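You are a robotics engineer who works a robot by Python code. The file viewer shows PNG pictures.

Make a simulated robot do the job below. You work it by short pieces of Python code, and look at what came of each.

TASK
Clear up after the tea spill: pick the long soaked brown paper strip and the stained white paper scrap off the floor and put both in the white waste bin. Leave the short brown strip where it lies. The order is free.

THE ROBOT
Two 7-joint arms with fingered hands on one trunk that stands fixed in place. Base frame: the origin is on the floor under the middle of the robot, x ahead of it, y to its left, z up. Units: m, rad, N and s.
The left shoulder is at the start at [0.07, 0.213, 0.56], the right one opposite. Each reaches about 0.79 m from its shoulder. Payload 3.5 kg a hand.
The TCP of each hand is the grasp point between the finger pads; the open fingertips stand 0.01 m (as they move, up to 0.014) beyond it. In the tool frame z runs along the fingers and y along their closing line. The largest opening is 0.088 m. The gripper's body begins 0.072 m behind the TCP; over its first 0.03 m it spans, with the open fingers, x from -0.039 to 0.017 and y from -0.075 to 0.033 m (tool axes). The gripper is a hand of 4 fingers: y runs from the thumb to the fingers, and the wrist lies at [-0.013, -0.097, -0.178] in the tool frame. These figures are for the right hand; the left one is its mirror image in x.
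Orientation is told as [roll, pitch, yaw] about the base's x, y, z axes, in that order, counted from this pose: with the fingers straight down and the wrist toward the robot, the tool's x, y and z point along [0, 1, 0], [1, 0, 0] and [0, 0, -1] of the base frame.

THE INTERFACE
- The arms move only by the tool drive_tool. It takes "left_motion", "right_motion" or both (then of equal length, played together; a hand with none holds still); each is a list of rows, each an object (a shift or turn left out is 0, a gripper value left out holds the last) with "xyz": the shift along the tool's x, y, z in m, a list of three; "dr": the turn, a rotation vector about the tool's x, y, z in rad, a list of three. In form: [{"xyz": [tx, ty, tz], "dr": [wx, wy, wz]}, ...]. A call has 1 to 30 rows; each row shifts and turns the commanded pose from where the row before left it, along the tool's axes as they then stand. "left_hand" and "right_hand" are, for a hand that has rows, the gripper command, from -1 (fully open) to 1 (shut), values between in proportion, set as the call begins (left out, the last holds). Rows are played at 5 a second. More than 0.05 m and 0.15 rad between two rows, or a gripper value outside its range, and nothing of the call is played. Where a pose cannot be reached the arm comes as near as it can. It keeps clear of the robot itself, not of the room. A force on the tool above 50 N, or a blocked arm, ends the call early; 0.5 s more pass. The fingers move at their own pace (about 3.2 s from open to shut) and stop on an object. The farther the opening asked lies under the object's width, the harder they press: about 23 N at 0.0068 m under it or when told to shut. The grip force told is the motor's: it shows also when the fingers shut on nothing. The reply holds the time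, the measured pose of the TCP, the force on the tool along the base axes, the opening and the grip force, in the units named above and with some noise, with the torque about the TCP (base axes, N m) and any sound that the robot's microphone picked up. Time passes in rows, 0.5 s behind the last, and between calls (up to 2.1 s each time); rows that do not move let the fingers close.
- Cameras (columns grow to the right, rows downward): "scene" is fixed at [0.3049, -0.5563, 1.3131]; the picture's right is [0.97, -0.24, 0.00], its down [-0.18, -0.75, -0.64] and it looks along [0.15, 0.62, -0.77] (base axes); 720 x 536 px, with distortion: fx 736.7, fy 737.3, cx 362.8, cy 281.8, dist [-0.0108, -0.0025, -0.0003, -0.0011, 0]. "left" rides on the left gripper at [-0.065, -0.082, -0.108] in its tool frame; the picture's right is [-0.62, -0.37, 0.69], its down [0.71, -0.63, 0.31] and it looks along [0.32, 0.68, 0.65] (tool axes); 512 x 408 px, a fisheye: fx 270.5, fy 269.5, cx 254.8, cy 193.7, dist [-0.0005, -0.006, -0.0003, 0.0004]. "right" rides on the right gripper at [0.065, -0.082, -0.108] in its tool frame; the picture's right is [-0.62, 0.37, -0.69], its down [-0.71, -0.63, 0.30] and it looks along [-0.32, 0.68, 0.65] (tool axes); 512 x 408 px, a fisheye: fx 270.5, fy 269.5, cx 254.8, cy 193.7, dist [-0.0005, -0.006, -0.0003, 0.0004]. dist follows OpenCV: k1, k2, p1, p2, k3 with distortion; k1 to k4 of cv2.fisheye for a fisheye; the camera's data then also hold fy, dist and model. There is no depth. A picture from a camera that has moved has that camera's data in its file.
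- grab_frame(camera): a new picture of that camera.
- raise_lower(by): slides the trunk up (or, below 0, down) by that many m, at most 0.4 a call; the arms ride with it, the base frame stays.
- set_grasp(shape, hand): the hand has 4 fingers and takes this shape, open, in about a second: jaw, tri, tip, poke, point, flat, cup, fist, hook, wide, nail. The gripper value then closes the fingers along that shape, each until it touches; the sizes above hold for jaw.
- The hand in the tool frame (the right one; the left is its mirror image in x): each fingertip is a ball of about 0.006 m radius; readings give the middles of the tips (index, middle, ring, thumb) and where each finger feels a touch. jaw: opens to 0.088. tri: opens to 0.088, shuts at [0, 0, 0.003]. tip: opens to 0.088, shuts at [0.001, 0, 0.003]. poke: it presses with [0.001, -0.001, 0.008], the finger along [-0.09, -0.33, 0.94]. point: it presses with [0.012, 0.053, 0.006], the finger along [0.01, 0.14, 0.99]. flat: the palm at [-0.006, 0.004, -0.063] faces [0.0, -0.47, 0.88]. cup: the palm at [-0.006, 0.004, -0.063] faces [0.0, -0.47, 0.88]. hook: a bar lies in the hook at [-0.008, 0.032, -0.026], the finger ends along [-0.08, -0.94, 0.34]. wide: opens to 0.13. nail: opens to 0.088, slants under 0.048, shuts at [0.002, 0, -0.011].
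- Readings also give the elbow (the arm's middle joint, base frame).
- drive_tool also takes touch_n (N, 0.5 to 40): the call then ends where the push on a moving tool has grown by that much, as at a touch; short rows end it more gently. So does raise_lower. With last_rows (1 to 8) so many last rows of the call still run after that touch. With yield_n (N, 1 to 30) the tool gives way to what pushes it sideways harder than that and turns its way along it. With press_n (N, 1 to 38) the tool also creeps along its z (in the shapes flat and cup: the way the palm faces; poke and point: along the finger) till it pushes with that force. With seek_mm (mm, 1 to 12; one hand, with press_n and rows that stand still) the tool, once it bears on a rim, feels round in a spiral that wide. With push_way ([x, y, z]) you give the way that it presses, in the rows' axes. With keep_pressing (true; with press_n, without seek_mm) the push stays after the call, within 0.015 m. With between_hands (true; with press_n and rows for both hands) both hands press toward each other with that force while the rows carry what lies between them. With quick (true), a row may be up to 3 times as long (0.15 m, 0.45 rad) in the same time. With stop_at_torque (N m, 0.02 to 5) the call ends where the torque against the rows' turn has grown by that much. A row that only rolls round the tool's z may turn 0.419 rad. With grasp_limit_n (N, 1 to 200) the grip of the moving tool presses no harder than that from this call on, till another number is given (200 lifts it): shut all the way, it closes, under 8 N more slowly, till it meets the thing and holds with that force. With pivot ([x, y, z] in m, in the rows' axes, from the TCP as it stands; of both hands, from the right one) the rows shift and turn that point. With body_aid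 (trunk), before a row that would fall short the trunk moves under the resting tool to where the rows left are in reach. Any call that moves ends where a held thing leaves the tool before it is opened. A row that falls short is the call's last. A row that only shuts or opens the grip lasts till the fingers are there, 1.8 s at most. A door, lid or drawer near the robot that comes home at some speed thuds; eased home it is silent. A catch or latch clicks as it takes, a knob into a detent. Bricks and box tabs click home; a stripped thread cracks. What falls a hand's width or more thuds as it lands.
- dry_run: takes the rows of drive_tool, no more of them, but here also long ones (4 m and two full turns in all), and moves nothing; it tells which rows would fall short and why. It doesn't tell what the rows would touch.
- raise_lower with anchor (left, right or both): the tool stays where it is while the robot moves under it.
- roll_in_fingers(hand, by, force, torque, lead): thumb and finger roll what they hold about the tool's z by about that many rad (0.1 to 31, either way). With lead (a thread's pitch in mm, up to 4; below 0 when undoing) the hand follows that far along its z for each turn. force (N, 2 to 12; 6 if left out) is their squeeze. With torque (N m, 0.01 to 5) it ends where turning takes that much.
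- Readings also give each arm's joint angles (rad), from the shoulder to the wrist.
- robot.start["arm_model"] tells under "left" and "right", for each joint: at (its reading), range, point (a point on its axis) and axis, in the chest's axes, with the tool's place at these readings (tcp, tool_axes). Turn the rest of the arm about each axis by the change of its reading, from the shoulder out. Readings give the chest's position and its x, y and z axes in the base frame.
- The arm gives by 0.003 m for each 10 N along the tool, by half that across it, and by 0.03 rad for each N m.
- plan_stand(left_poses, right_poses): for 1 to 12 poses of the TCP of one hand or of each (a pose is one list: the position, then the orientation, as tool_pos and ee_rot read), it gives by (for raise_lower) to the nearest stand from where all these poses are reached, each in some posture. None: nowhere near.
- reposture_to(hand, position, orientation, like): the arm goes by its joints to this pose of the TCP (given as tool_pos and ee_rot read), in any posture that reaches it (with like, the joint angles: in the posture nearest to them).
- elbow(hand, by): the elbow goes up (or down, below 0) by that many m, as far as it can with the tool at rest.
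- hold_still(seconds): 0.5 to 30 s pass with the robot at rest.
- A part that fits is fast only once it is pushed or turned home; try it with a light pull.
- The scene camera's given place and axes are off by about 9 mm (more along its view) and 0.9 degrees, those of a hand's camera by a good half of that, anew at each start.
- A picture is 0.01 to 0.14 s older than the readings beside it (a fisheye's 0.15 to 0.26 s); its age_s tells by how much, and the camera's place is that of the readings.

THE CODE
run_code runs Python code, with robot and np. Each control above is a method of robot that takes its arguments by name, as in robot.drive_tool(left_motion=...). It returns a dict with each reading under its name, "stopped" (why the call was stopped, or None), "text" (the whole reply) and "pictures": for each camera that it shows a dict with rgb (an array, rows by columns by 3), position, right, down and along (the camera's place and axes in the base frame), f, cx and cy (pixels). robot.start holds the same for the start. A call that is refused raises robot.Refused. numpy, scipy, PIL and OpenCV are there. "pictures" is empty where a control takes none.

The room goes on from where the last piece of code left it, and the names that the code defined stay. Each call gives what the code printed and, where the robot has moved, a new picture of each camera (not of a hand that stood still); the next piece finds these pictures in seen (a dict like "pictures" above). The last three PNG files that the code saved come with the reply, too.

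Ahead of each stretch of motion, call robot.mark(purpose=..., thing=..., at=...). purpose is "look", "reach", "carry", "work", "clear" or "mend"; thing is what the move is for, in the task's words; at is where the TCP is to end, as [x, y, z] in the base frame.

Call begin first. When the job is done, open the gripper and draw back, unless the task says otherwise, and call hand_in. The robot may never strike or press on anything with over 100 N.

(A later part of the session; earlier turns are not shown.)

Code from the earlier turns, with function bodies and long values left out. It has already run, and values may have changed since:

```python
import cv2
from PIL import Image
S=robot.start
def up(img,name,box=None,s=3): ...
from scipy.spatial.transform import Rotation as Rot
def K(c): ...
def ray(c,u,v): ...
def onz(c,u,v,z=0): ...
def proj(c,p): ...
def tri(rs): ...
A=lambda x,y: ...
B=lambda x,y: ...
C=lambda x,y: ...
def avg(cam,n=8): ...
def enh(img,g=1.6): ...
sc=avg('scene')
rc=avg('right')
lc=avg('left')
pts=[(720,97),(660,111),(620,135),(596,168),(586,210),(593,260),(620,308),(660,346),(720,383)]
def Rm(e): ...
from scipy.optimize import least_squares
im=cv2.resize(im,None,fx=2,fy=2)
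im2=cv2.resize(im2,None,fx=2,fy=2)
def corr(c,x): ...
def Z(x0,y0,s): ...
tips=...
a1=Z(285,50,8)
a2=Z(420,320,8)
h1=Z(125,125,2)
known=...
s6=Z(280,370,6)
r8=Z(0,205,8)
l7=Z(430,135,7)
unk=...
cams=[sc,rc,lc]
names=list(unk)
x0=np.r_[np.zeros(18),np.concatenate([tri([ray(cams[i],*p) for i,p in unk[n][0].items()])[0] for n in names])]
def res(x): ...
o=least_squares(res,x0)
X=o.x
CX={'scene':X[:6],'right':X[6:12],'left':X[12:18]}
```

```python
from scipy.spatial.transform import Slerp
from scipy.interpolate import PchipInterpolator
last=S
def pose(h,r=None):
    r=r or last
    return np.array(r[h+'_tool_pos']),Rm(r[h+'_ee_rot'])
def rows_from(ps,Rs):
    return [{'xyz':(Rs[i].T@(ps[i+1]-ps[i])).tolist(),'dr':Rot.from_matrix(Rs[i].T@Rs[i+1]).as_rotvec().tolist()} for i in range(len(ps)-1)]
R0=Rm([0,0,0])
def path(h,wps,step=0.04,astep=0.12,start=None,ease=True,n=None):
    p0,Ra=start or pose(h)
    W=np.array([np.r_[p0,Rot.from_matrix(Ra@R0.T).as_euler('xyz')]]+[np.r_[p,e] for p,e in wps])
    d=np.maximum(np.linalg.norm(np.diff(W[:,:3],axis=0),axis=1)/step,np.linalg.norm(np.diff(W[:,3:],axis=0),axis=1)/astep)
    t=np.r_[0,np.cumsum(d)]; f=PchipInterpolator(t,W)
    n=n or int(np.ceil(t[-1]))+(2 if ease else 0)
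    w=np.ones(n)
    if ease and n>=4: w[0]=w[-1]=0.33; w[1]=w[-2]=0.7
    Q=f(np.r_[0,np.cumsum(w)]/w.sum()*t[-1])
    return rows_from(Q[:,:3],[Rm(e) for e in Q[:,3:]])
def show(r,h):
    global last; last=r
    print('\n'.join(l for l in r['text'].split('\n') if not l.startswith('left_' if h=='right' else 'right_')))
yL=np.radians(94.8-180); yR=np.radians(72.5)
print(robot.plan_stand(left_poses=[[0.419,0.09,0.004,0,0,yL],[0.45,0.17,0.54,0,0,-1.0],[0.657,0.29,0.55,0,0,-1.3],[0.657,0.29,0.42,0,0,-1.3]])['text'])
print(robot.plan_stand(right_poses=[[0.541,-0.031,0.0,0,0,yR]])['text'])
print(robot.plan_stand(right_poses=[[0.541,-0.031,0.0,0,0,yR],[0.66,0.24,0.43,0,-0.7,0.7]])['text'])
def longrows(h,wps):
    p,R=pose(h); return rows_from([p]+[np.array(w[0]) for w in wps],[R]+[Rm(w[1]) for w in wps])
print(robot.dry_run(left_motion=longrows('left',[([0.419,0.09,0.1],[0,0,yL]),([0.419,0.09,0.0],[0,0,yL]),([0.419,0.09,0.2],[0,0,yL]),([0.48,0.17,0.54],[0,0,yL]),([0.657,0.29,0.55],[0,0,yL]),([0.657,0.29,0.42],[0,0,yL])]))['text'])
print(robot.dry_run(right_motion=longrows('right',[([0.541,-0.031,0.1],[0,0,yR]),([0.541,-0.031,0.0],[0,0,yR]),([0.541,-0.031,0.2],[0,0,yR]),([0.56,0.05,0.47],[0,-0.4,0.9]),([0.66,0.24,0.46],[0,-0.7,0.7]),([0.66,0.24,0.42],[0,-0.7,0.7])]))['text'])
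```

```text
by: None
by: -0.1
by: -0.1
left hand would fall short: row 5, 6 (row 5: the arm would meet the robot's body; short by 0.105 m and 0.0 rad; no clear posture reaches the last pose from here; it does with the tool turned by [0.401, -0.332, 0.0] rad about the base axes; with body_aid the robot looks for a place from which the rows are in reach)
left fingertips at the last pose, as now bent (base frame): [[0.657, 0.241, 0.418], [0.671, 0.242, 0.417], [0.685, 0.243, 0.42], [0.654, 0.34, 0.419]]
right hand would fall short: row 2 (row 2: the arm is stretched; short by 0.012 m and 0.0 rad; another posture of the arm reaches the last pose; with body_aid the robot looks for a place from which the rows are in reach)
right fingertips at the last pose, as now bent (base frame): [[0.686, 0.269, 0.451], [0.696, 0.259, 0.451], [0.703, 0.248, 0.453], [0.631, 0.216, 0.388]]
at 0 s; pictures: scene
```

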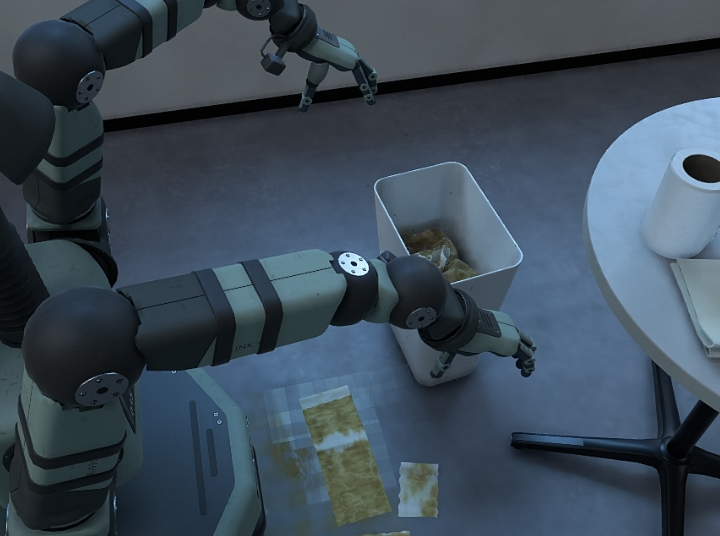

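```python
t=robot.dry_run(left_motion=longrows('left',[([0.419,0.09,0.1],[0,0,yL]),([0.419,0.09,0.0],[0,0,yL]),([0.419,0.09,0.2],[0,0,yL]),([0.46,0.2,0.54],[0,0,-0.6]),([0.657,0.29,0.55],[0,0,-0.4]),([0.657,0.29,0.42],[0,0,-0.4])]))['text']
print(t)
rows=path('left',[([0.435,0.17,0.33],[0,0,yL*0.65]),([0.418,0.09,0.07],[0,0,yL])],step=0.04)
t2=robot.dry_run(left_motion=rows)['text']; print(len(rows),t2)
if 'fall short' not in t and 'fall short' not in t2:
    robot.mark(purpose='reach',thing='long soaked brown paper strip',at=[0.418,0.09,0.01])
    r=robot.drive_tool(left_motion=rows,left_hand=-0.5); show(r,'left')
```

```text
every row is in reach
left fingertips at the last pose, as now bent (base frame): [[0.701, 0.267, 0.418], [0.708, 0.279, 0.417], [0.713, 0.292, 0.42], [0.612, 0.31, 0.419]]
18 every row is in reach
left fingertips at the last pose, as now bent (base frame): [[0.419, 0.042, 0.067], [0.433, 0.042, 0.066], [0.447, 0.043, 0.069], [0.416, 0.141, 0.069]]
time: 4.7
left_tool_pos: [0.4199, 0.091, 0.0719]
left_ee_rot: [0.002, 0.004, -1.486]
left_ft_force: [0.3, -0.2, 0.2]
left_moment: [-0.02, -0.02, 0.03]
left_width: 0.0692
left_finger_force: 0.1
left_shape: jaw
left_fingertips: [[-0.0047, 0.0387, 0.0048], [0.0101, 0.0389, 0.0032], [0.0232, 0.0396, 0.0003], [0.0004, -0.0408, 0.0029]]
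left_joint angles: [1.518, -0.145, -0.295, 1.396, -0.906, 0.075, -1.281]
left_elbow: [0.3625, 0.1793, 0.5175]
left joints allow a turn about the tool's z of: [2.793, -3.142]
trunk travel left (down, up): [-0.124, 0.716]
chest position: [0.0013, -0.0009, 0.5608]
chest axes: [[1.0, 0.0, -0.0031], [0.0, 1.0, 0.0], [0.0031, 0.0, 1.0]]
at 5 s; pictures: scene, left
```

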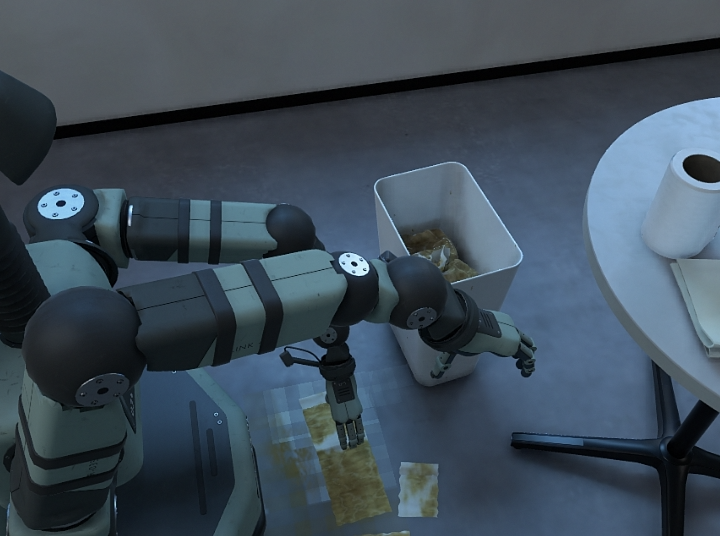

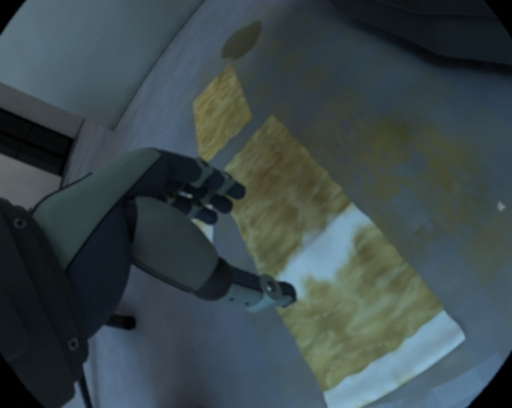

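```python
def ortho(c,x0,x1,y0,y1,z=0.002,s=2500):
    xs=np.arange(x0,x1,1/s); ys=np.arange(y1,y0,-1/s)
    Xg,Yg=np.meshgrid(xs,ys); q=np.stack([Xg,Yg,np.full_like(Xg,z)],-1)-c['position']
    a,b,d=q@c['right'],q@c['down'],q@c['along']; k=c['dist']
    if c['model']=='fisheye':
        r=np.hypot(a,b); th=np.arctan2(r,d); td=th*(1+k[0]*th**2+k[1]*th**4+k[2]*th**6+k[3]*th**8)
        u=c['cx']+c['f']*td*a/r; v=c['cy']+c['fy']*td*b/r
    else:
        a=a/d;b=b/d;r2=a*a+b*b;g=1+k[0]*r2+k[1]*r2*r2
        u=c['cx']+c['f']*a*g; v=c['cy']+c['fy']*b*g
    im=cv2.remap(enh(c['rgb'],1.4),u.astype(np.float32),v.astype(np.float32),cv2.INTER_CUBIC)
    f=lambda p:(int((p[0]-x0)*s),int((y1-p[1])*s))
    for x in np.arange(np.ceil(x0*20)/20,x1,0.05):
        cv2.line(im,f((x,y0)),f((x,y1)),(0,0,0),1); cv2.putText(im,'%.2f'%x,f((x,y1-0.006)),0,0.5,(255,255,0))
    for y in np.arange(np.ceil(y0*20)/20,y1,0.05):
        cv2.line(im,f((x0,y)),f((x1,y)),(0,0,0),1); cv2.putText(im,'%.2f'%y,f((x0,y)),0,0.5,(255,255,0))
    return im,f
def tipsw(h):
    p,R=pose(h); return [p+R@np.array(t) for t in last[h+'_fingertips']]
l2=corr(avg('left',4),CX['left'])
im,f=ortho(l2,0.3,0.62,-0.12,0.26)
for t in tipsw('left'): cv2.circle(im,f(t),15,(255,0,0),2)
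Image.fromarray(im).save('a.png')
up(enh(l2['rgb'],1.4),'b.png',(200,100,490,408),3)
```

```text
at 5 s; pictures: a.png, b.png
```

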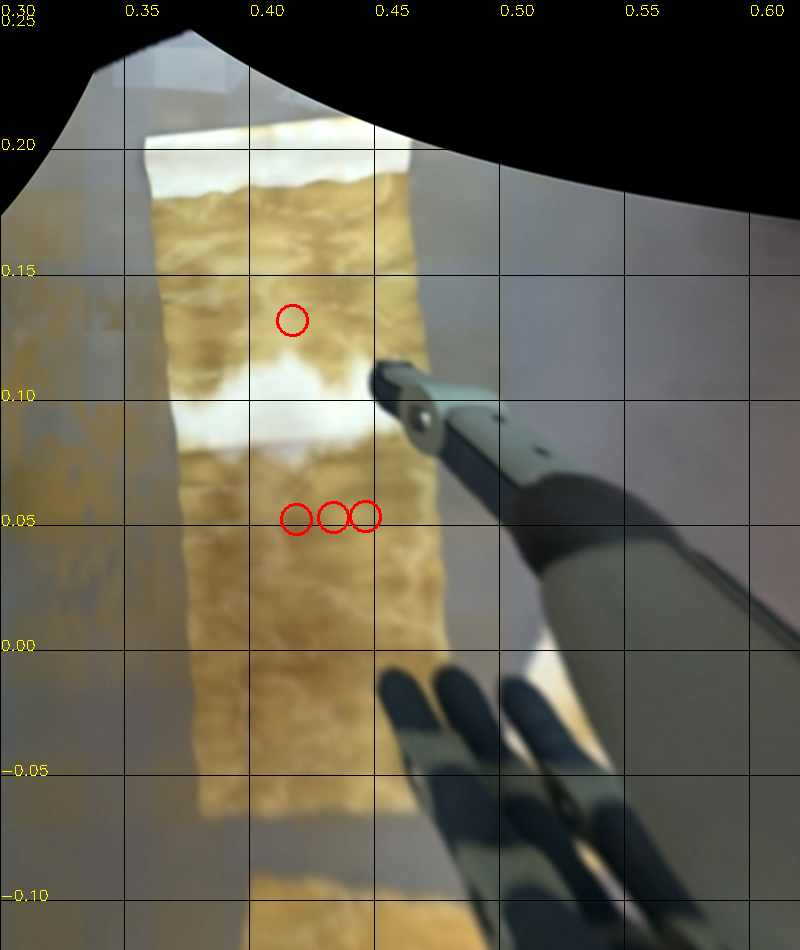

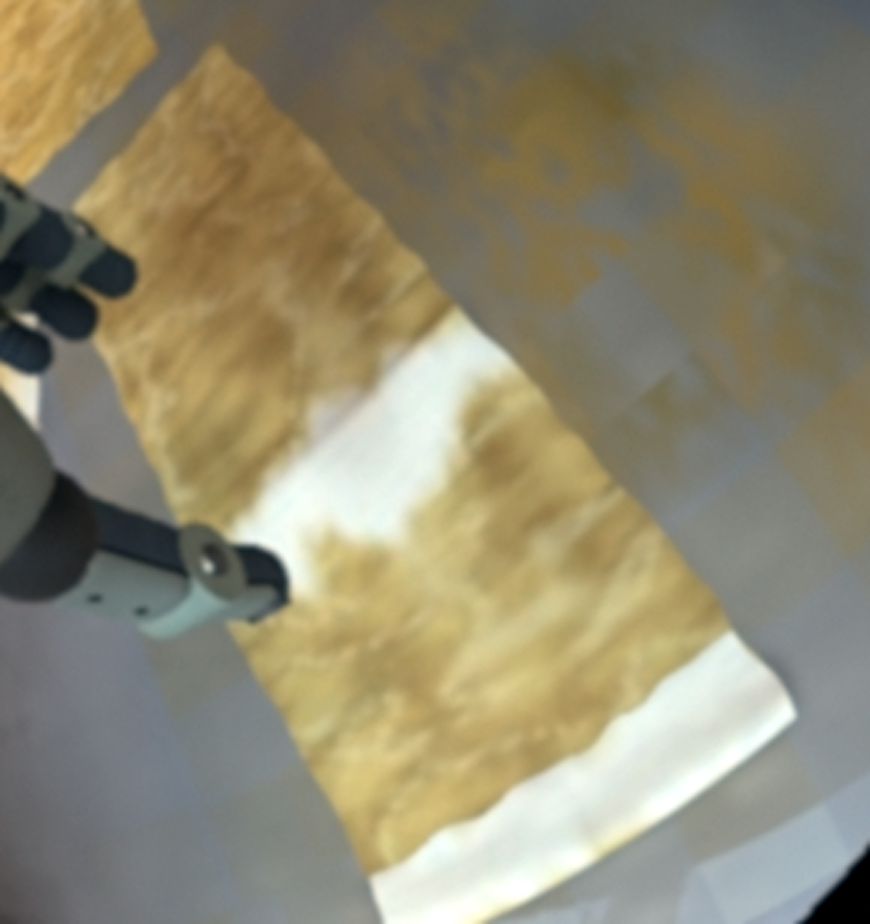

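```python
def eul(R): return Rot.from_matrix(R@R0.T).as_euler('xyz')
eL=eul(Rm([0,0,yL])@Rot.from_rotvec([-0.02,0,0]).as_matrix())
robot.mark(purpose='reach',thing='long soaked brown paper strip',at=[0.418,0.085,0.01])
r=robot.drive_tool(left_motion=path('left',[([0.418,0.085,0.019],eL)],step=0.02)); show(r,'left')
r=robot.drive_tool(left_motion=[{}]*7,press_n=4); show(r,'left')
```

```text
time: 6.1
left_tool_pos: [0.418, 0.0853, 0.0172]
left_ee_rot: [0.003, -0.02, -1.486]
left_ft_force: [0.7, 0.3, 0.1]
left_moment: [0.05, 0.0, -0.01]
left_width: 0.0692
left_finger_force: 0.0
left_shape: jaw
left_fingertips: [[-0.0047, 0.0387, 0.0048], [0.0101, 0.0389, 0.0032], [0.0232, 0.0396, 0.0003], [0.0004, -0.0408, 0.0029]]
left_joint angles: [1.318, -0.093, -0.264, 1.143, -0.871, 0.044, -1.253]
left_elbow: [0.3495, 0.196, 0.4594]
left joints allow a turn about the tool's z of: [2.443, -2.967]
trunk travel left (down, up): [-0.124, 0.716]
chest position: [0.0013, -0.0008, 0.5608]
chest axes: [[1.0, 0.0, -0.0032], [0.0, 1.0, -0.0001], [0.0032, 0.0001, 1.0]]
time: 8.1
left_tool_pos: [0.4184, 0.0883, 0.0115]
left_ee_rot: [0.002, -0.014, -1.485]
left_ft_force: [-0.4, 1.8, 5.5]
left_mean force: [0.25, 0.1, 2.0]
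left_moment: [0.26, 0.05, 0.01]
left_width: 0.0632
left_finger_force: 4.8
left_shape: jaw
left_fingertips: [[-0.005, 0.0309, 0.0049], [0.0087, 0.0343, 0.0031], [0.022, 0.0335, -0.0001], [-0.0006, -0.0329, 0.0033]]
left_joint angles: [1.297, -0.089, -0.262, 1.108, -0.859, 0.031, -1.243]
left_elbow: [0.3462, 0.1927, 0.4554]
left joints allow a turn about the tool's z of: [1.396, -3.142]
trunk travel left (down, up): [-0.124, 0.716]
chest position: [0.0008, -0.0009, 0.5609]
chest axes: [[1.0, 0.0002, -0.0023], [-0.0002, 1.0, 0.0002], [0.0023, -0.0002, 1.0]]
at 8 s; pictures: scene, left
```

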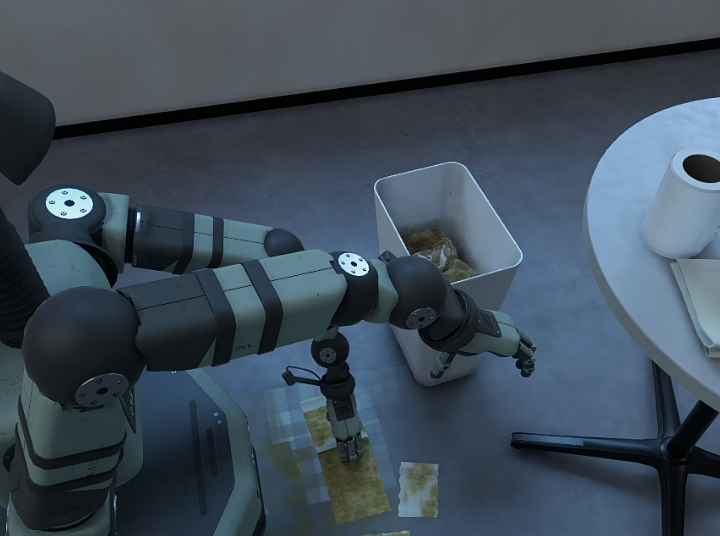

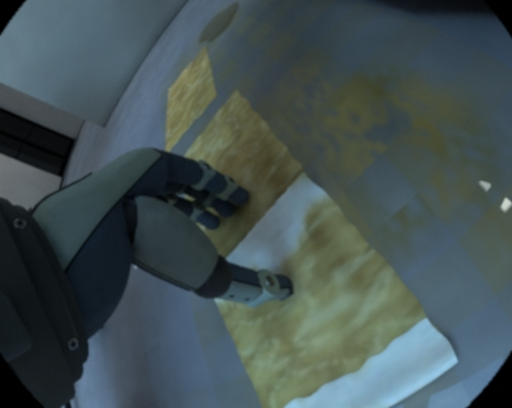

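```python
r=robot.drive_tool(left_motion=[{}]*13,left_hand=1,press_n=3); show(r,'left')
c=robot.grab_frame(camera='scene')['pictures']['scene']
up(enh(c['rgb']),'a.png',(270,350,460,536),5)
```

```text
time: 11.9
left_tool_pos: [0.419, 0.0855, 0.0105]
left_ee_rot: [0.0, -0.025, -1.487]
left_ft_force: [1.5, -1.0, 3.0]
left_mean force: [-0.68, 0.43, 3.02]
left_moment: [-0.03, 0.06, 0.0]
left_width: 0.0027
left_finger_force: 22.8
left_shape: jaw
left_fingertips: [[-0.0112, 0.0081, 0.0022], [0.0089, 0.0011, -0.0007], [0.0228, 0.0034, 0.0005], [-0.0037, 0.003, -0.0021]]
left_joint angles: [1.286, -0.084, -0.258, 1.096, -0.869, 0.03, -1.244]
left_elbow: [0.3425, 0.1952, 0.4503]
left joints allow a turn about the tool's z of: [1.396, -3.142]
trunk travel left (down, up): [-0.124, 0.716]
chest position: [0.0011, -0.0009, 0.5608]
chest axes: [[1.0, -0.0001, -0.0029], [0.0001, 1.0, -0.0001], [0.0029, 0.0001, 1.0]]
at 12 s; pictures: scene, left, a.png
```

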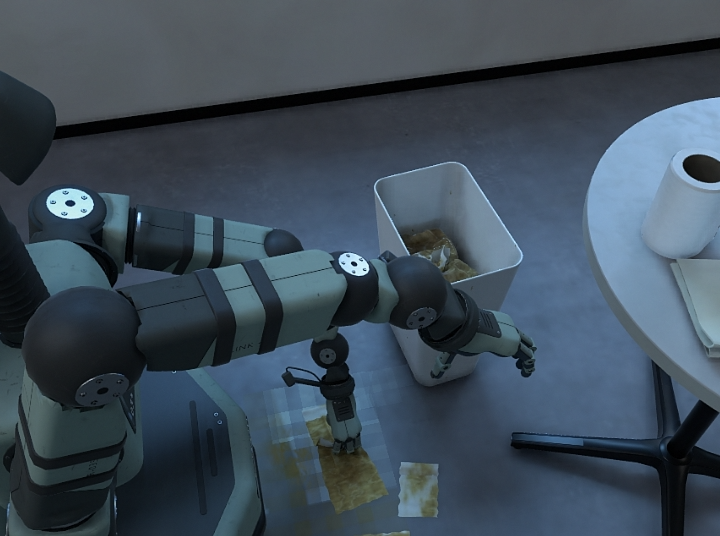

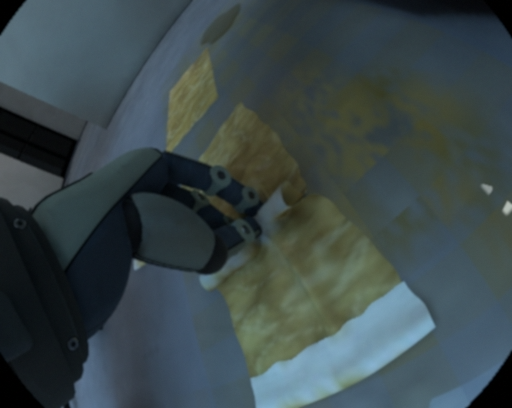

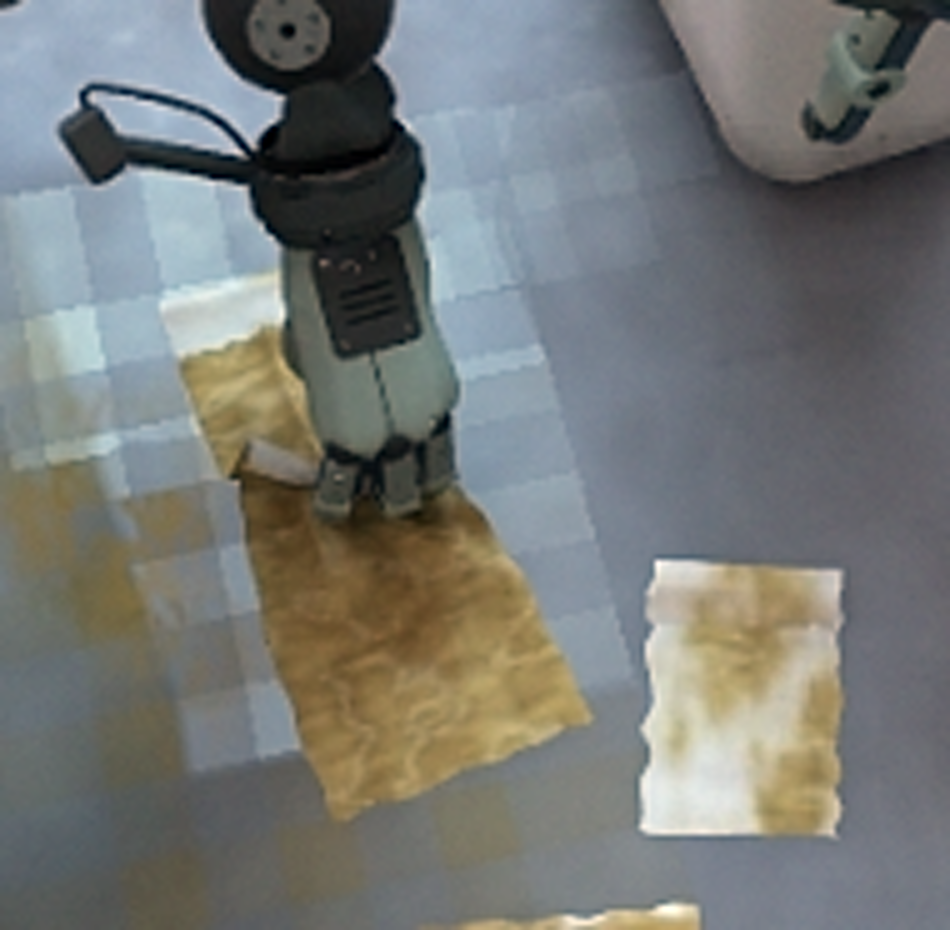

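```python
robot.mark(purpose='carry',thing='long soaked brown paper strip',at=[0.657,0.29,0.42])
p,R=pose('left')
dz=[0.004,0.007,0.01,0.013,0.016,0.02,0.02,0.025,0.03,0.03,0.03,0.02]
ps=[p+np.array([0,0,z]) for z in np.r_[0,np.cumsum(dz)]]
r=robot.drive_tool(left_motion=rows_from(ps,[R]*len(ps))); show(r,'left')
c=robot.grab_frame(camera='scene')['pictures']['scene']
up(enh(c['rgb']),'a.png',(250,290,490,536),4)
```

```text
time: 15.2
left_tool_pos: [0.4187, 0.0847, 0.2334]
left_ee_rot: [-0.001, -0.023, -1.487]
left_ft_force: [-0.6, 0.4, -0.2]
left_moment: [-0.01, 0.02, -0.02]
left_width: 0.0
left_finger_force: 22.6
left_shape: jaw
left_fingertips: [[-0.0064, 0.0125, 0.0055], [0.009, 0.0005, 0.0016], [0.0228, 0.0001, 0.0002], [-0.0017, 0.0047, -0.0019]]
left_joint angles: [2.054, -0.143, -0.225, 1.876, -0.929, -0.049, -1.337]
left_elbow: [0.3429, 0.1754, 0.6691]
left joints allow a turn about the tool's z of: [1.571, -1.047]
trunk travel left (down, up): [-0.123, 0.717]
chest position: [0.0013, -0.0009, 0.5606]
chest axes: [[1.0, 0.0, -0.0032], [0.0, 1.0, -0.0001], [0.0032, 0.0001, 1.0]]
at 15 s; pictures: scene, left, a.png
```

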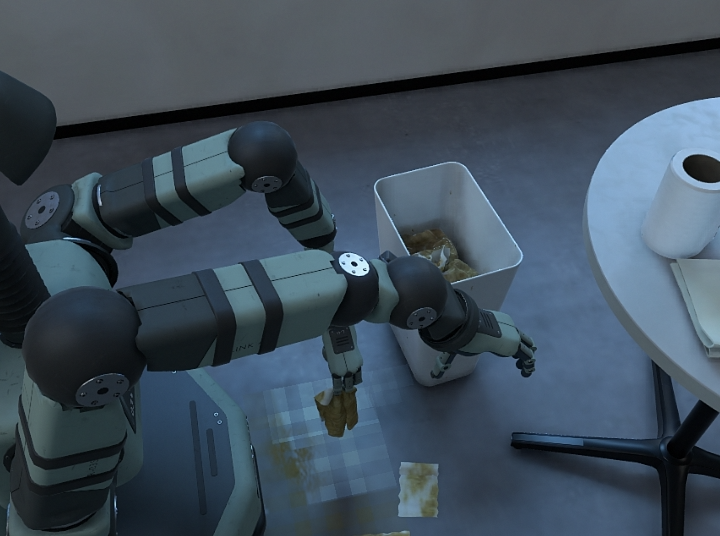

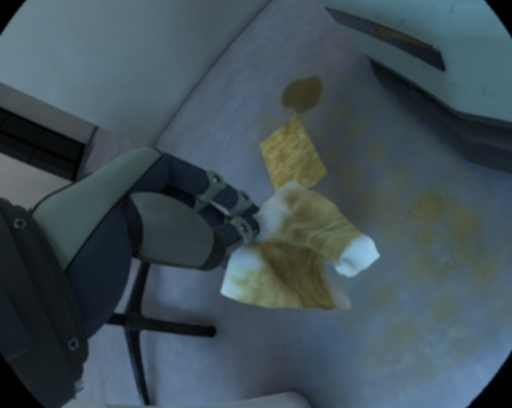

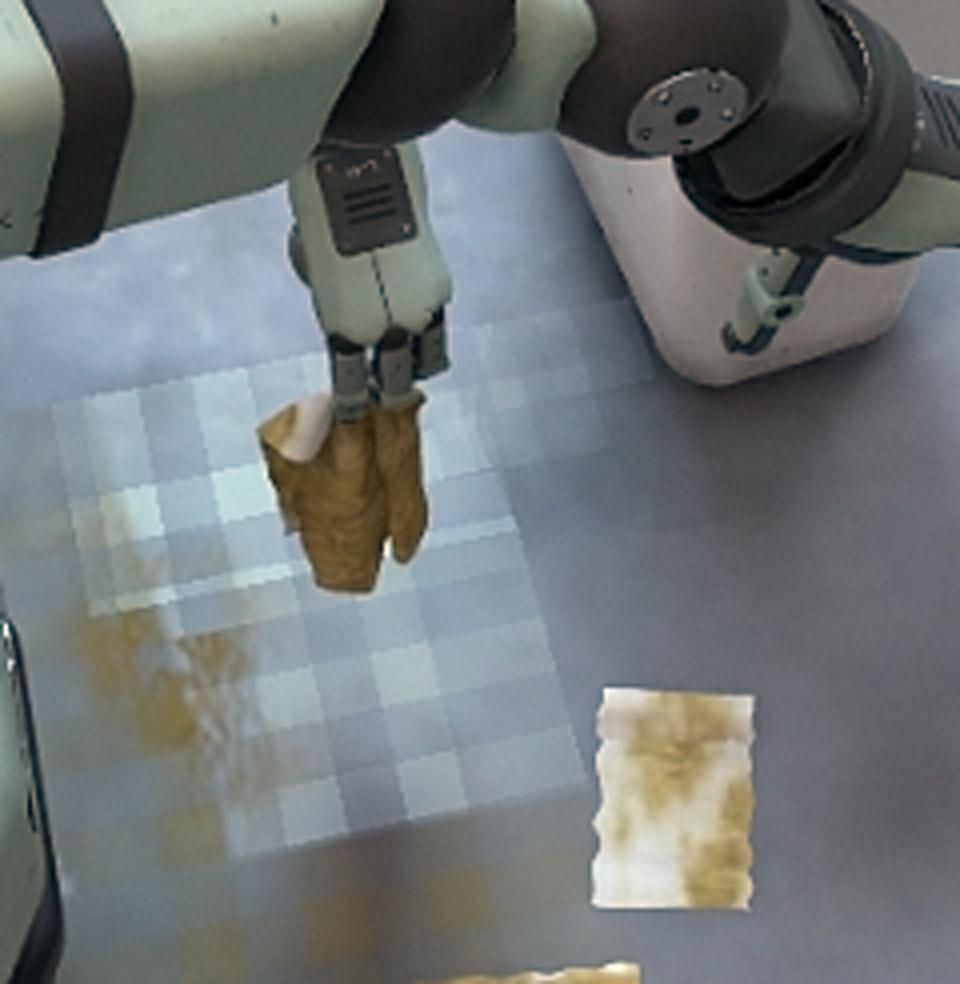

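```python
rows=path('left',[([0.445,0.17,0.47],[0,0,-0.9]),([0.53,0.24,0.565],[0,0,-0.55]),([0.635,0.283,0.55],[0,0,-0.4]),([0.657,0.29,0.48],[0,0,-0.4]),([0.657,0.29,0.40],[0,0,-0.4])],step=0.03)
t=robot.dry_run(left_motion=rows)['text']; print(len(rows),t)
if 'fall short' not in t:
    r=robot.drive_tool(left_motion=rows); show(r,'left')
    c=robot.grab_frame(camera='scene')['pictures']['scene']
    up(enh(c['rgb']),'a.png',(320,90,560,320),4)
```

```text
25 every row is in reach
left fingertips at the last pose, as now bent (base frame): [[0.665, 0.279, 0.395], [0.661, 0.298, 0.398], [0.666, 0.311, 0.4], [0.66, 0.285, 0.402]]
time: 23.2
left_tool_pos: [0.6578, 0.2898, 0.4002]
left_ee_rot: [-0.003, -0.002, -0.403]
left_ft_force: [-0.1, 1.1, -1.1]
left_moment: [-0.01, 0.0, 0.0]
left_width: 0.0
left_finger_force: 23.3
left_shape: jaw
left_fingertips: [[-0.0064, 0.0125, 0.0055], [0.0096, -0.0016, 0.0009], [0.0228, 0.0001, 0.0002], [-0.0017, 0.0047, -0.0019]]
left_joint angles: [2.178, 0.178, -0.333, 1.141, -0.625, -0.396, -0.251]
left_elbow: [0.3197, 0.2753, 0.7045]
left joints allow a turn about the tool's z of: [0.698, -2.094]
trunk travel left (down, up): [-0.123, 0.717]
chest position: [0.0014, -0.0005, 0.5612]
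chest axes: [[1.0, 0.0, -0.0033], [0.0, 1.0, -0.0006], [0.0033, 0.0006, 1.0]]
at 23 s; pictures: scene, left, a.png
```

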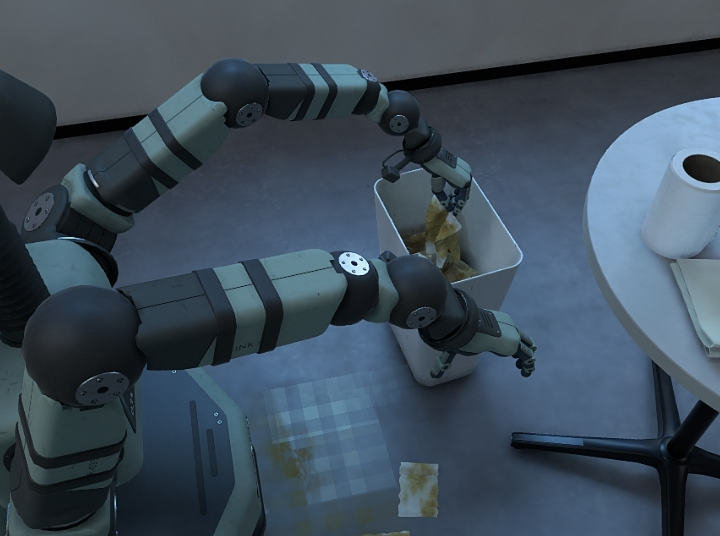

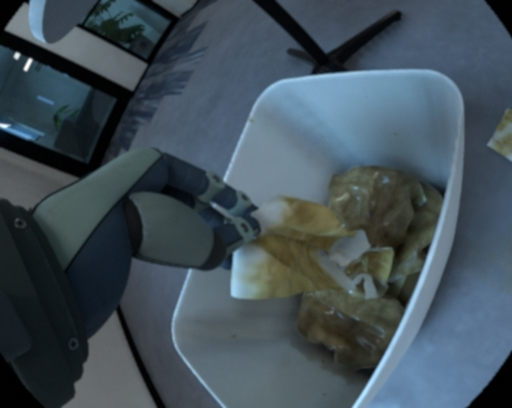

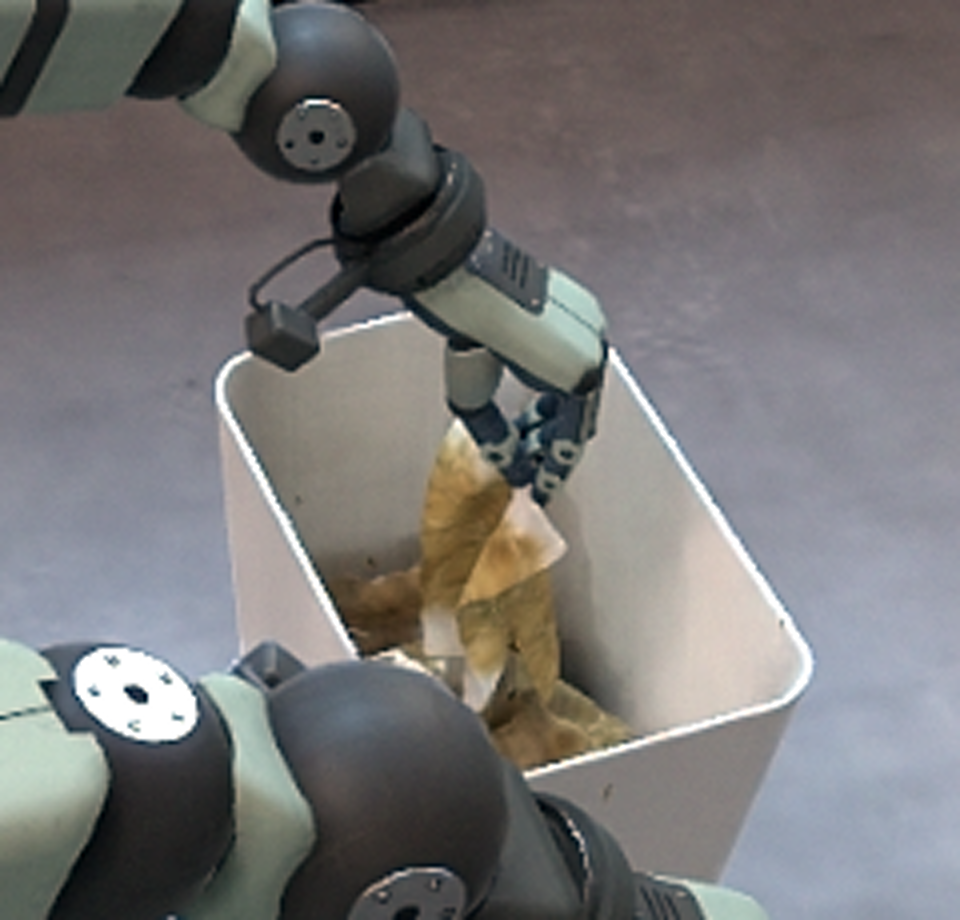

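```python
robot.mark(purpose='clear',thing='long soaked brown paper strip',at=[0.657,0.29,0.40])
r=robot.drive_tool(left_motion=[{}],left_hand=-0.5); show(r,'left')
c=robot.grab_frame(camera='scene')['pictures']['scene']
up(enh(c['rgb']),'a.png',(320,90,560,320),4)
```

```text
time: 24.7
left_tool_pos: [0.6577, 0.2899, 0.4001]
left_ee_rot: [-0.003, -0.002, -0.403]
left_ft_force: [0.1, 0.6, -0.1]
left_mean force: [-0.08, -0.09, -0.29]
left_moment: [0.02, -0.01, 0.0]
left_width: 0.0663
left_finger_force: 0.1
left_shape: jaw
left_fingertips: [[-0.0055, 0.04, 0.003], [0.0093, 0.0398, 0.003], [0.0226, 0.0397, -0.0002], [0.0001, -0.0405, 0.003]]
left_joint angles: [2.178, 0.178, -0.333, 1.14, -0.625, -0.398, -0.251]
left_elbow: [0.3197, 0.2753, 0.7045]
left joints allow a turn about the tool's z of: [0.698, -2.094]
trunk travel left (down, up): [-0.123, 0.717]
chest position: [0.0014, -0.0005, 0.5612]
chest axes: [[1.0, 0.0, -0.0034], [0.0, 1.0, -0.0007], [0.0034, 0.0007, 1.0]]
at 25 s; pictures: scene, left, a.png
```

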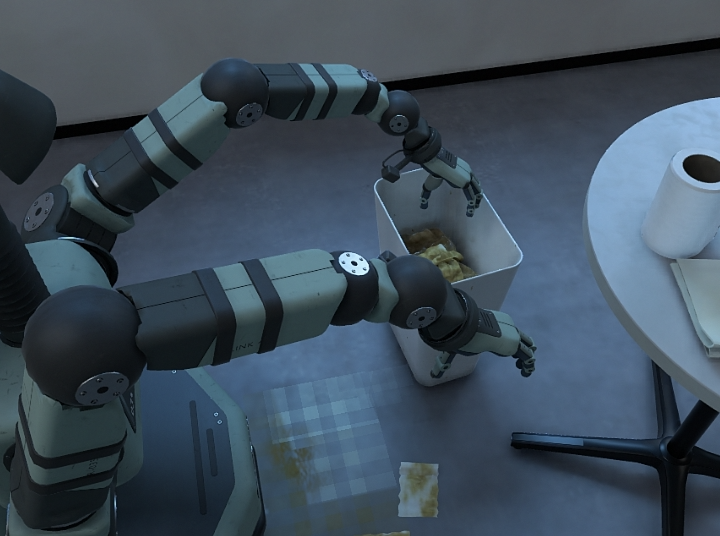

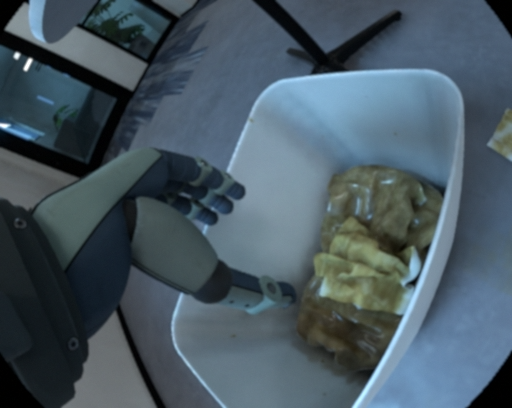

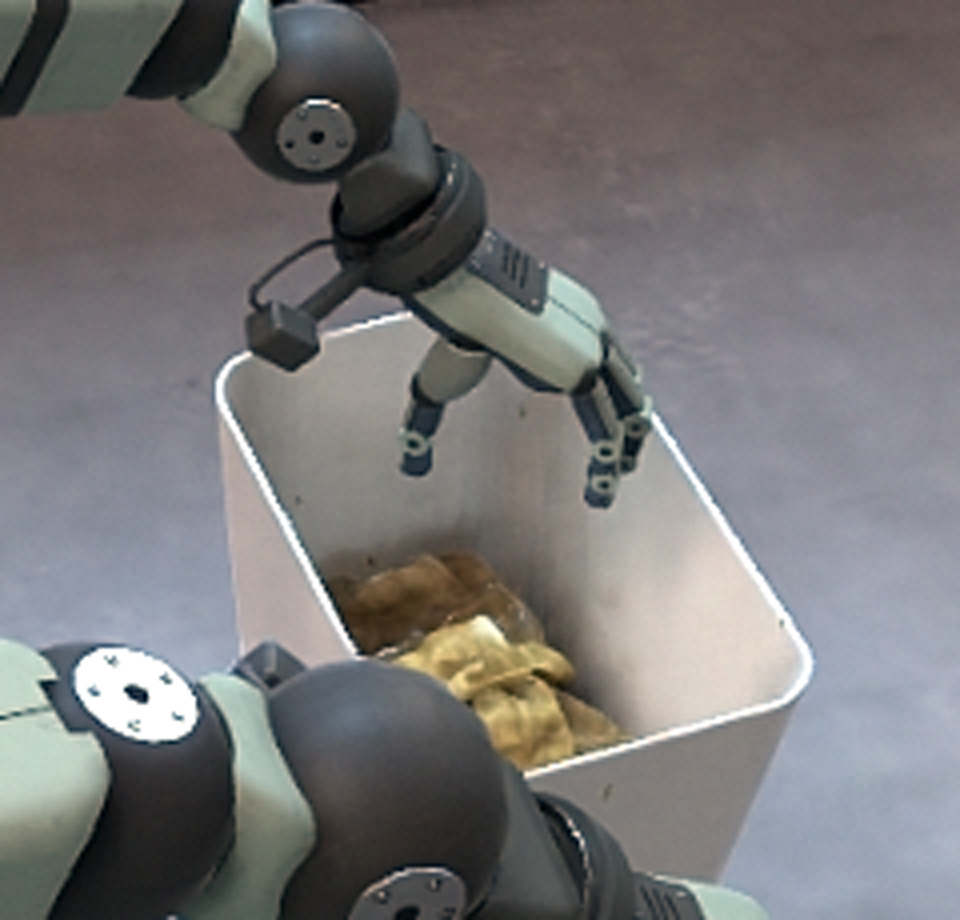

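```python
rowsL=path('left',[([0.61,0.315,0.48],[0,0,-0.33]),([0.47,0.39,0.57],[0,0,-0.2])],step=0.04)
t=robot.dry_run(left_motion=rowsL)['text']; print(len(rowsL),t)
assert 'fall short' not in t
robot.mark(purpose='clear',thing='long soaked brown paper strip',at=[0.47,0.39,0.57])
r=robot.drive_tool(left_motion=rowsL,left_hand=-1); last=r; print(r['stopped'],r['left_tool_pos'])
robot.mark(purpose='reach',thing='stained white paper scrap',at=[0.541,-0.031,0.01])
r=robot.raise_lower(by=-0.08); last=r; print(r['stopped'],r['right_tool_pos'])
eR=eul(Rm([0,0,yR])@Rot.from_rotvec([-0.015,0,0]).as_matrix())
rows=path('right',[([0.541,-0.06,0.25],[0,0,yR*0.7]),([0.541,-0.031,0.06],eR)],step=0.035)
t=robot.dry_run(right_motion=rows)['text']; print(len(rows),t)
if 'fall short' not in t:
    r=robot.drive_tool(right_motion=rows,right_hand=-0.25); show(r,'right')
    r2=corr(avg('right',4),CX['right'])
    im,f=ortho(r2,0.42,0.66,-0.15,0.08,s=4000)
    for t in tipsw('right'): cv2.circle(im,f(t),24,(255,0,0),2)
    Image.fromarray(im).save('a.png')
```

```text
9 every row is in reach
left fingertips at the last pose, as now bent (base frame): [[0.506, 0.377, 0.567], [0.509, 0.391, 0.566], [0.513, 0.404, 0.57], [0.43, 0.397, 0.567]]
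None [0.4692, 0.3896, 0.5694]
None [0.5441, -0.1317, 0.5006]
15 every row is in reach
right fingertips at the last pose, as now bent (base frame): [[0.553, 0.017, 0.059], [0.567, 0.014, 0.058], [0.58, 0.01, 0.061], [0.528, -0.079, 0.058]]
time: 32.6
right_tool_pos: [0.5418, -0.0309, 0.0602]
right_ee_rot: [0.002, -0.017, 1.264]
right_ft_force: [-0.4, 0.3, 0.5]
right_moment: [0.01, 0.0, 0.05]
right_width: 0.0564
right_finger_force: 0.0
right_shape: jaw
right_fingertips: [[0.0048, 0.0343, 0.0037], [-0.0086, 0.033, 0.0028], [-0.0224, 0.0346, 0.0011], [-0.0009, -0.0343, 0.003]]
right_joint angles: [1.628, -0.014, 0.154, 1.147, -0.487, -0.227, -1.084]
right_elbow: [0.3648, -0.2026, 0.4708]
right joints allow a turn about the tool's z of: [2.094, -0.698]
trunk travel left (down, up): [-0.043, 0.797]
chest position: [0.0022, 0.0005, 0.479]
chest axes: [[1.0, 0.0, -0.0032], [0.0, 1.0, -0.0008], [0.0032, 0.0008, 1.0]]
at 33 s; pictures: scene, right, left, a.png
```

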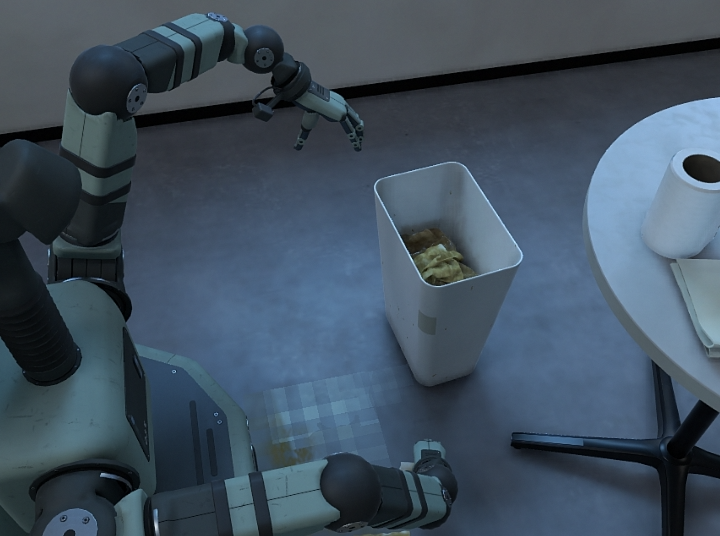

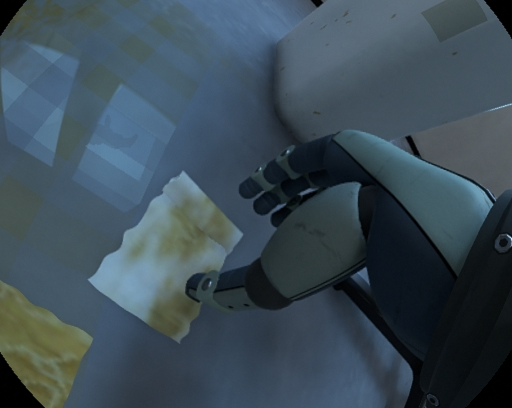

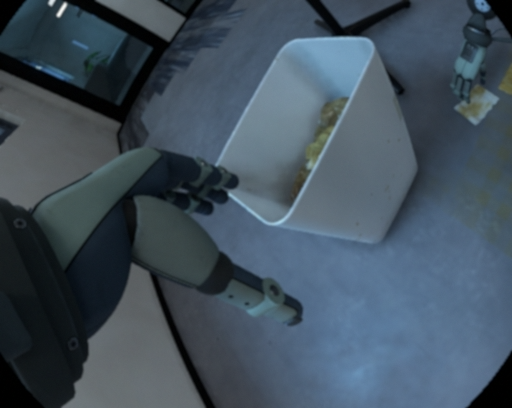

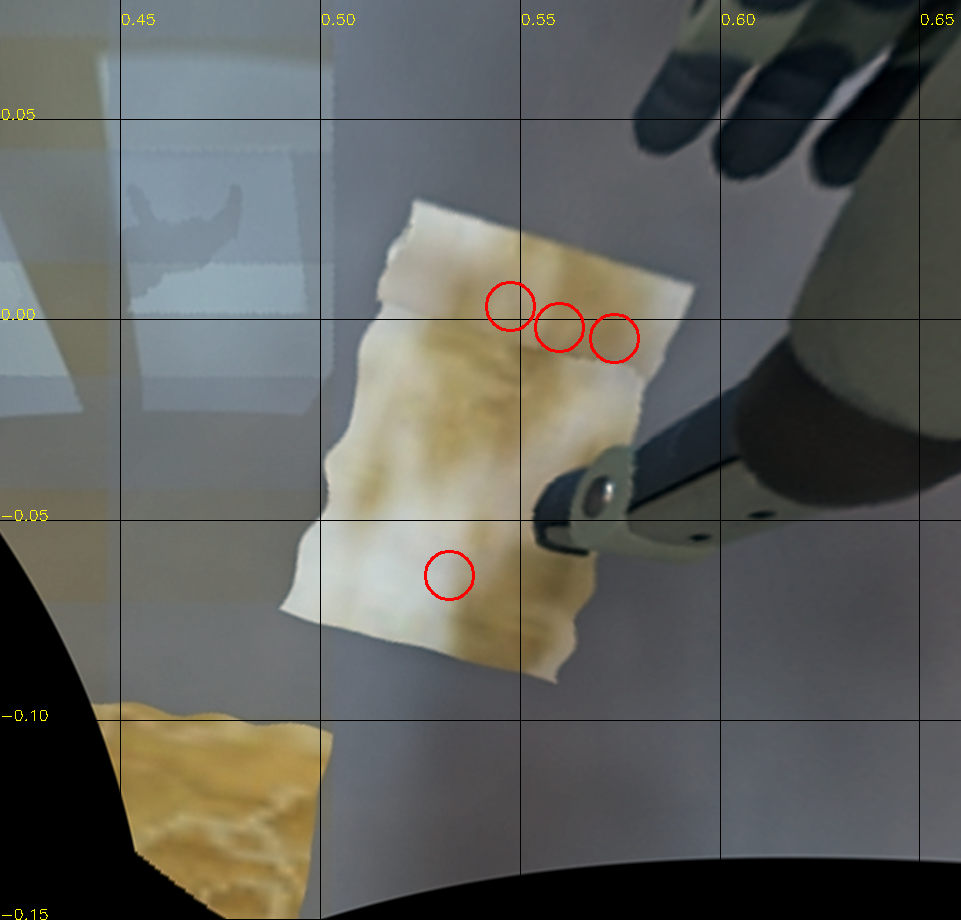

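```python
r=robot.drive_tool(right_motion=path('right',[([0.540,-0.0325,0.016],eR)],step=0.02)); last=r; print(r['stopped'],r['right_tool_pos'],r['right_ft_force'])
r=robot.drive_tool(right_motion=[{}]*7,press_n=4); show(r,'right')
if r['right_tool_pos'][2]<0.0125 and r['right_ft_force'][2]>2:
    r=robot.drive_tool(right_motion=[{}]*11,right_hand=1,press_n=3); show(r,'right')
```

```text
None [0.5411, -0.0321, 0.0154] [-0.5, -0.4, -0.2]
time: 35.8
right_tool_pos: [0.5433, -0.0323, 0.0107]
right_ee_rot: [-0.007, -0.016, 1.265]
right_ft_force: [0.4, 0.6, 3.9]
right_mean force: [0.14, 0.04, 2.29]
right_moment: [-0.09, -0.01, 0.01]
right_width: 0.0551
right_finger_force: 0.0
right_shape: jaw
right_fingertips: [[0.0045, 0.0334, 0.0034], [-0.0086, 0.033, 0.0028], [-0.0224, 0.0346, 0.0011], [-0.0009, -0.0343, 0.003]]
right_joint angles: [1.447, -0.023, 0.157, 0.939, -0.487, -0.255, -1.096]
right_elbow: [0.3569, -0.2039, 0.4164]
right joints allow a turn about the tool's z of: [2.094, -0.349]
trunk travel left (down, up): [-0.043, 0.797]
chest position: [0.0019, 0.0005, 0.4791]
chest axes: [[1.0, 0.0, -0.0027], [0.0, 1.0, -0.0009], [0.0027, 0.0009, 1.0]]
time: 40.6
right_tool_pos: [0.5431, -0.0325, 0.011]
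right_ee_rot: [-0.006, -0.015, 1.266]
right_ft_force: [-1.8, -0.9, 3.0]
right_mean force: [-0.76, -0.74, 2.91]
right_moment: [-0.03, 0.0, 0.01]
right_width: 0.0002
right_finger_force: 23.1
right_shape: jaw
right_fingertips: [[0.0047, -0.0001, 0.0029], [-0.0089, 0.001, 0.0023], [-0.0231, -0.0012, 0.0011], [-0.0011, -0.0078, 0.0029]]
right_joint angles: [1.449, -0.023, 0.157, 0.941, -0.487, -0.257, -1.096]
right_elbow: [0.3569, -0.2039, 0.4164]
right joints allow a turn about the tool's z of: [2.094, -0.349]
trunk travel left (down, up): [-0.043, 0.797]
chest position: [0.002, 0.0005, 0.4791]
chest axes: [[1.0, 0.0, -0.0029], [0.0, 1.0, -0.0009], [0.0029, 0.0009, 1.0]]
at 41 s; pictures: scene, right
```

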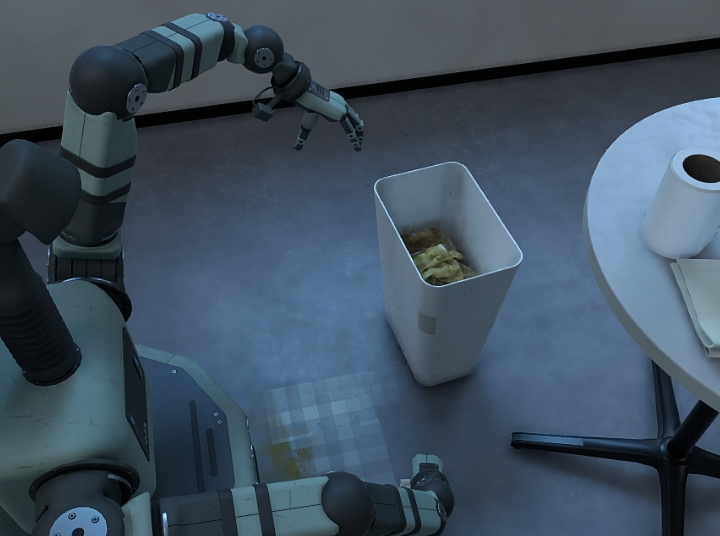

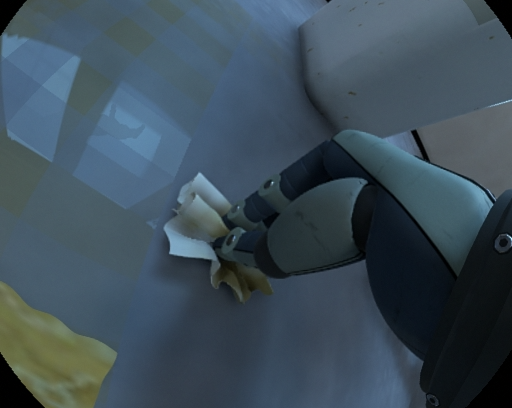

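```python
robot.mark(purpose='carry',thing='stained white paper scrap',at=[0.66,0.25,0.40])
p,R=pose('right')
dz=[0.004,0.008,0.012,0.018,0.025,0.03,0.025]
ps=[p+np.array([0,0,z]) for z in np.r_[0,np.cumsum(dz)]]
r=robot.drive_tool(right_motion=rows_from(ps,[R]*len(ps))); show(r,'right')
for pit in (-0.5,-0.6,-0.7):
    rows=path('right',[([0.54,0.02,0.37],[0,pit*0.5,0.95]),([0.58,0.11,0.46],[0,pit*0.8,0.78]),([0.64,0.22,0.45],[0,pit,0.68]),([0.658,0.25,0.40],[0,pit,0.68])],step=0.03)
    print(pit,len(rows),robot.dry_run(right_motion=rows)['text'])
```

```text
time: 42.7
right_tool_pos: [0.5399, -0.0332, 0.1305]
right_ee_rot: [-0.006, -0.015, 1.266]
right_ft_force: [-0.6, -0.4, 0.0]
right_moment: [-0.02, 0.02, 0.04]
right_width: 0.0002
right_finger_force: 23.0
right_shape: jaw
right_fingertips: [[0.0047, -0.0001, 0.0029], [-0.0089, 0.001, 0.0023], [-0.0231, -0.0012, 0.0011], [-0.0011, -0.0078, 0.0029]]
right_joint angles: [1.861, -0.014, 0.136, 1.356, -0.504, -0.223, -1.045]
right_elbow: [0.3577, -0.2057, 0.5383]
right joints allow a turn about the tool's z of: [2.269, -1.047]
trunk travel left (down, up): [-0.044, 0.796]
chest position: [0.0021, 0.0005, 0.479]
chest axes: [[1.0, 0.0, -0.0032], [0.0, 1.0, -0.0008], [0.0032, 0.0008, 1.0]]
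-0.5 21 every row is in reach
right fingertips at the last pose, as now bent (base frame): [[0.657, 0.255, 0.399], [0.667, 0.245, 0.399], [0.673, 0.232, 0.4], [0.655, 0.246, 0.395]]
-0.6 21 every row is in reach
right fingertips at the last pose, as now bent (base frame): [[0.657, 0.255, 0.399], [0.667, 0.245, 0.399], [0.673, 0.232, 0.4], [0.656, 0.246, 0.394]]
-0.7 21 every row is in reach
right fingertips at the last pose, as now bent (base frame): [[0.657, 0.255, 0.399], [0.667, 0.245, 0.4], [0.673, 0.232, 0.4], [0.656, 0.247, 0.394]]
at 43 s; pictures: scene, right
```

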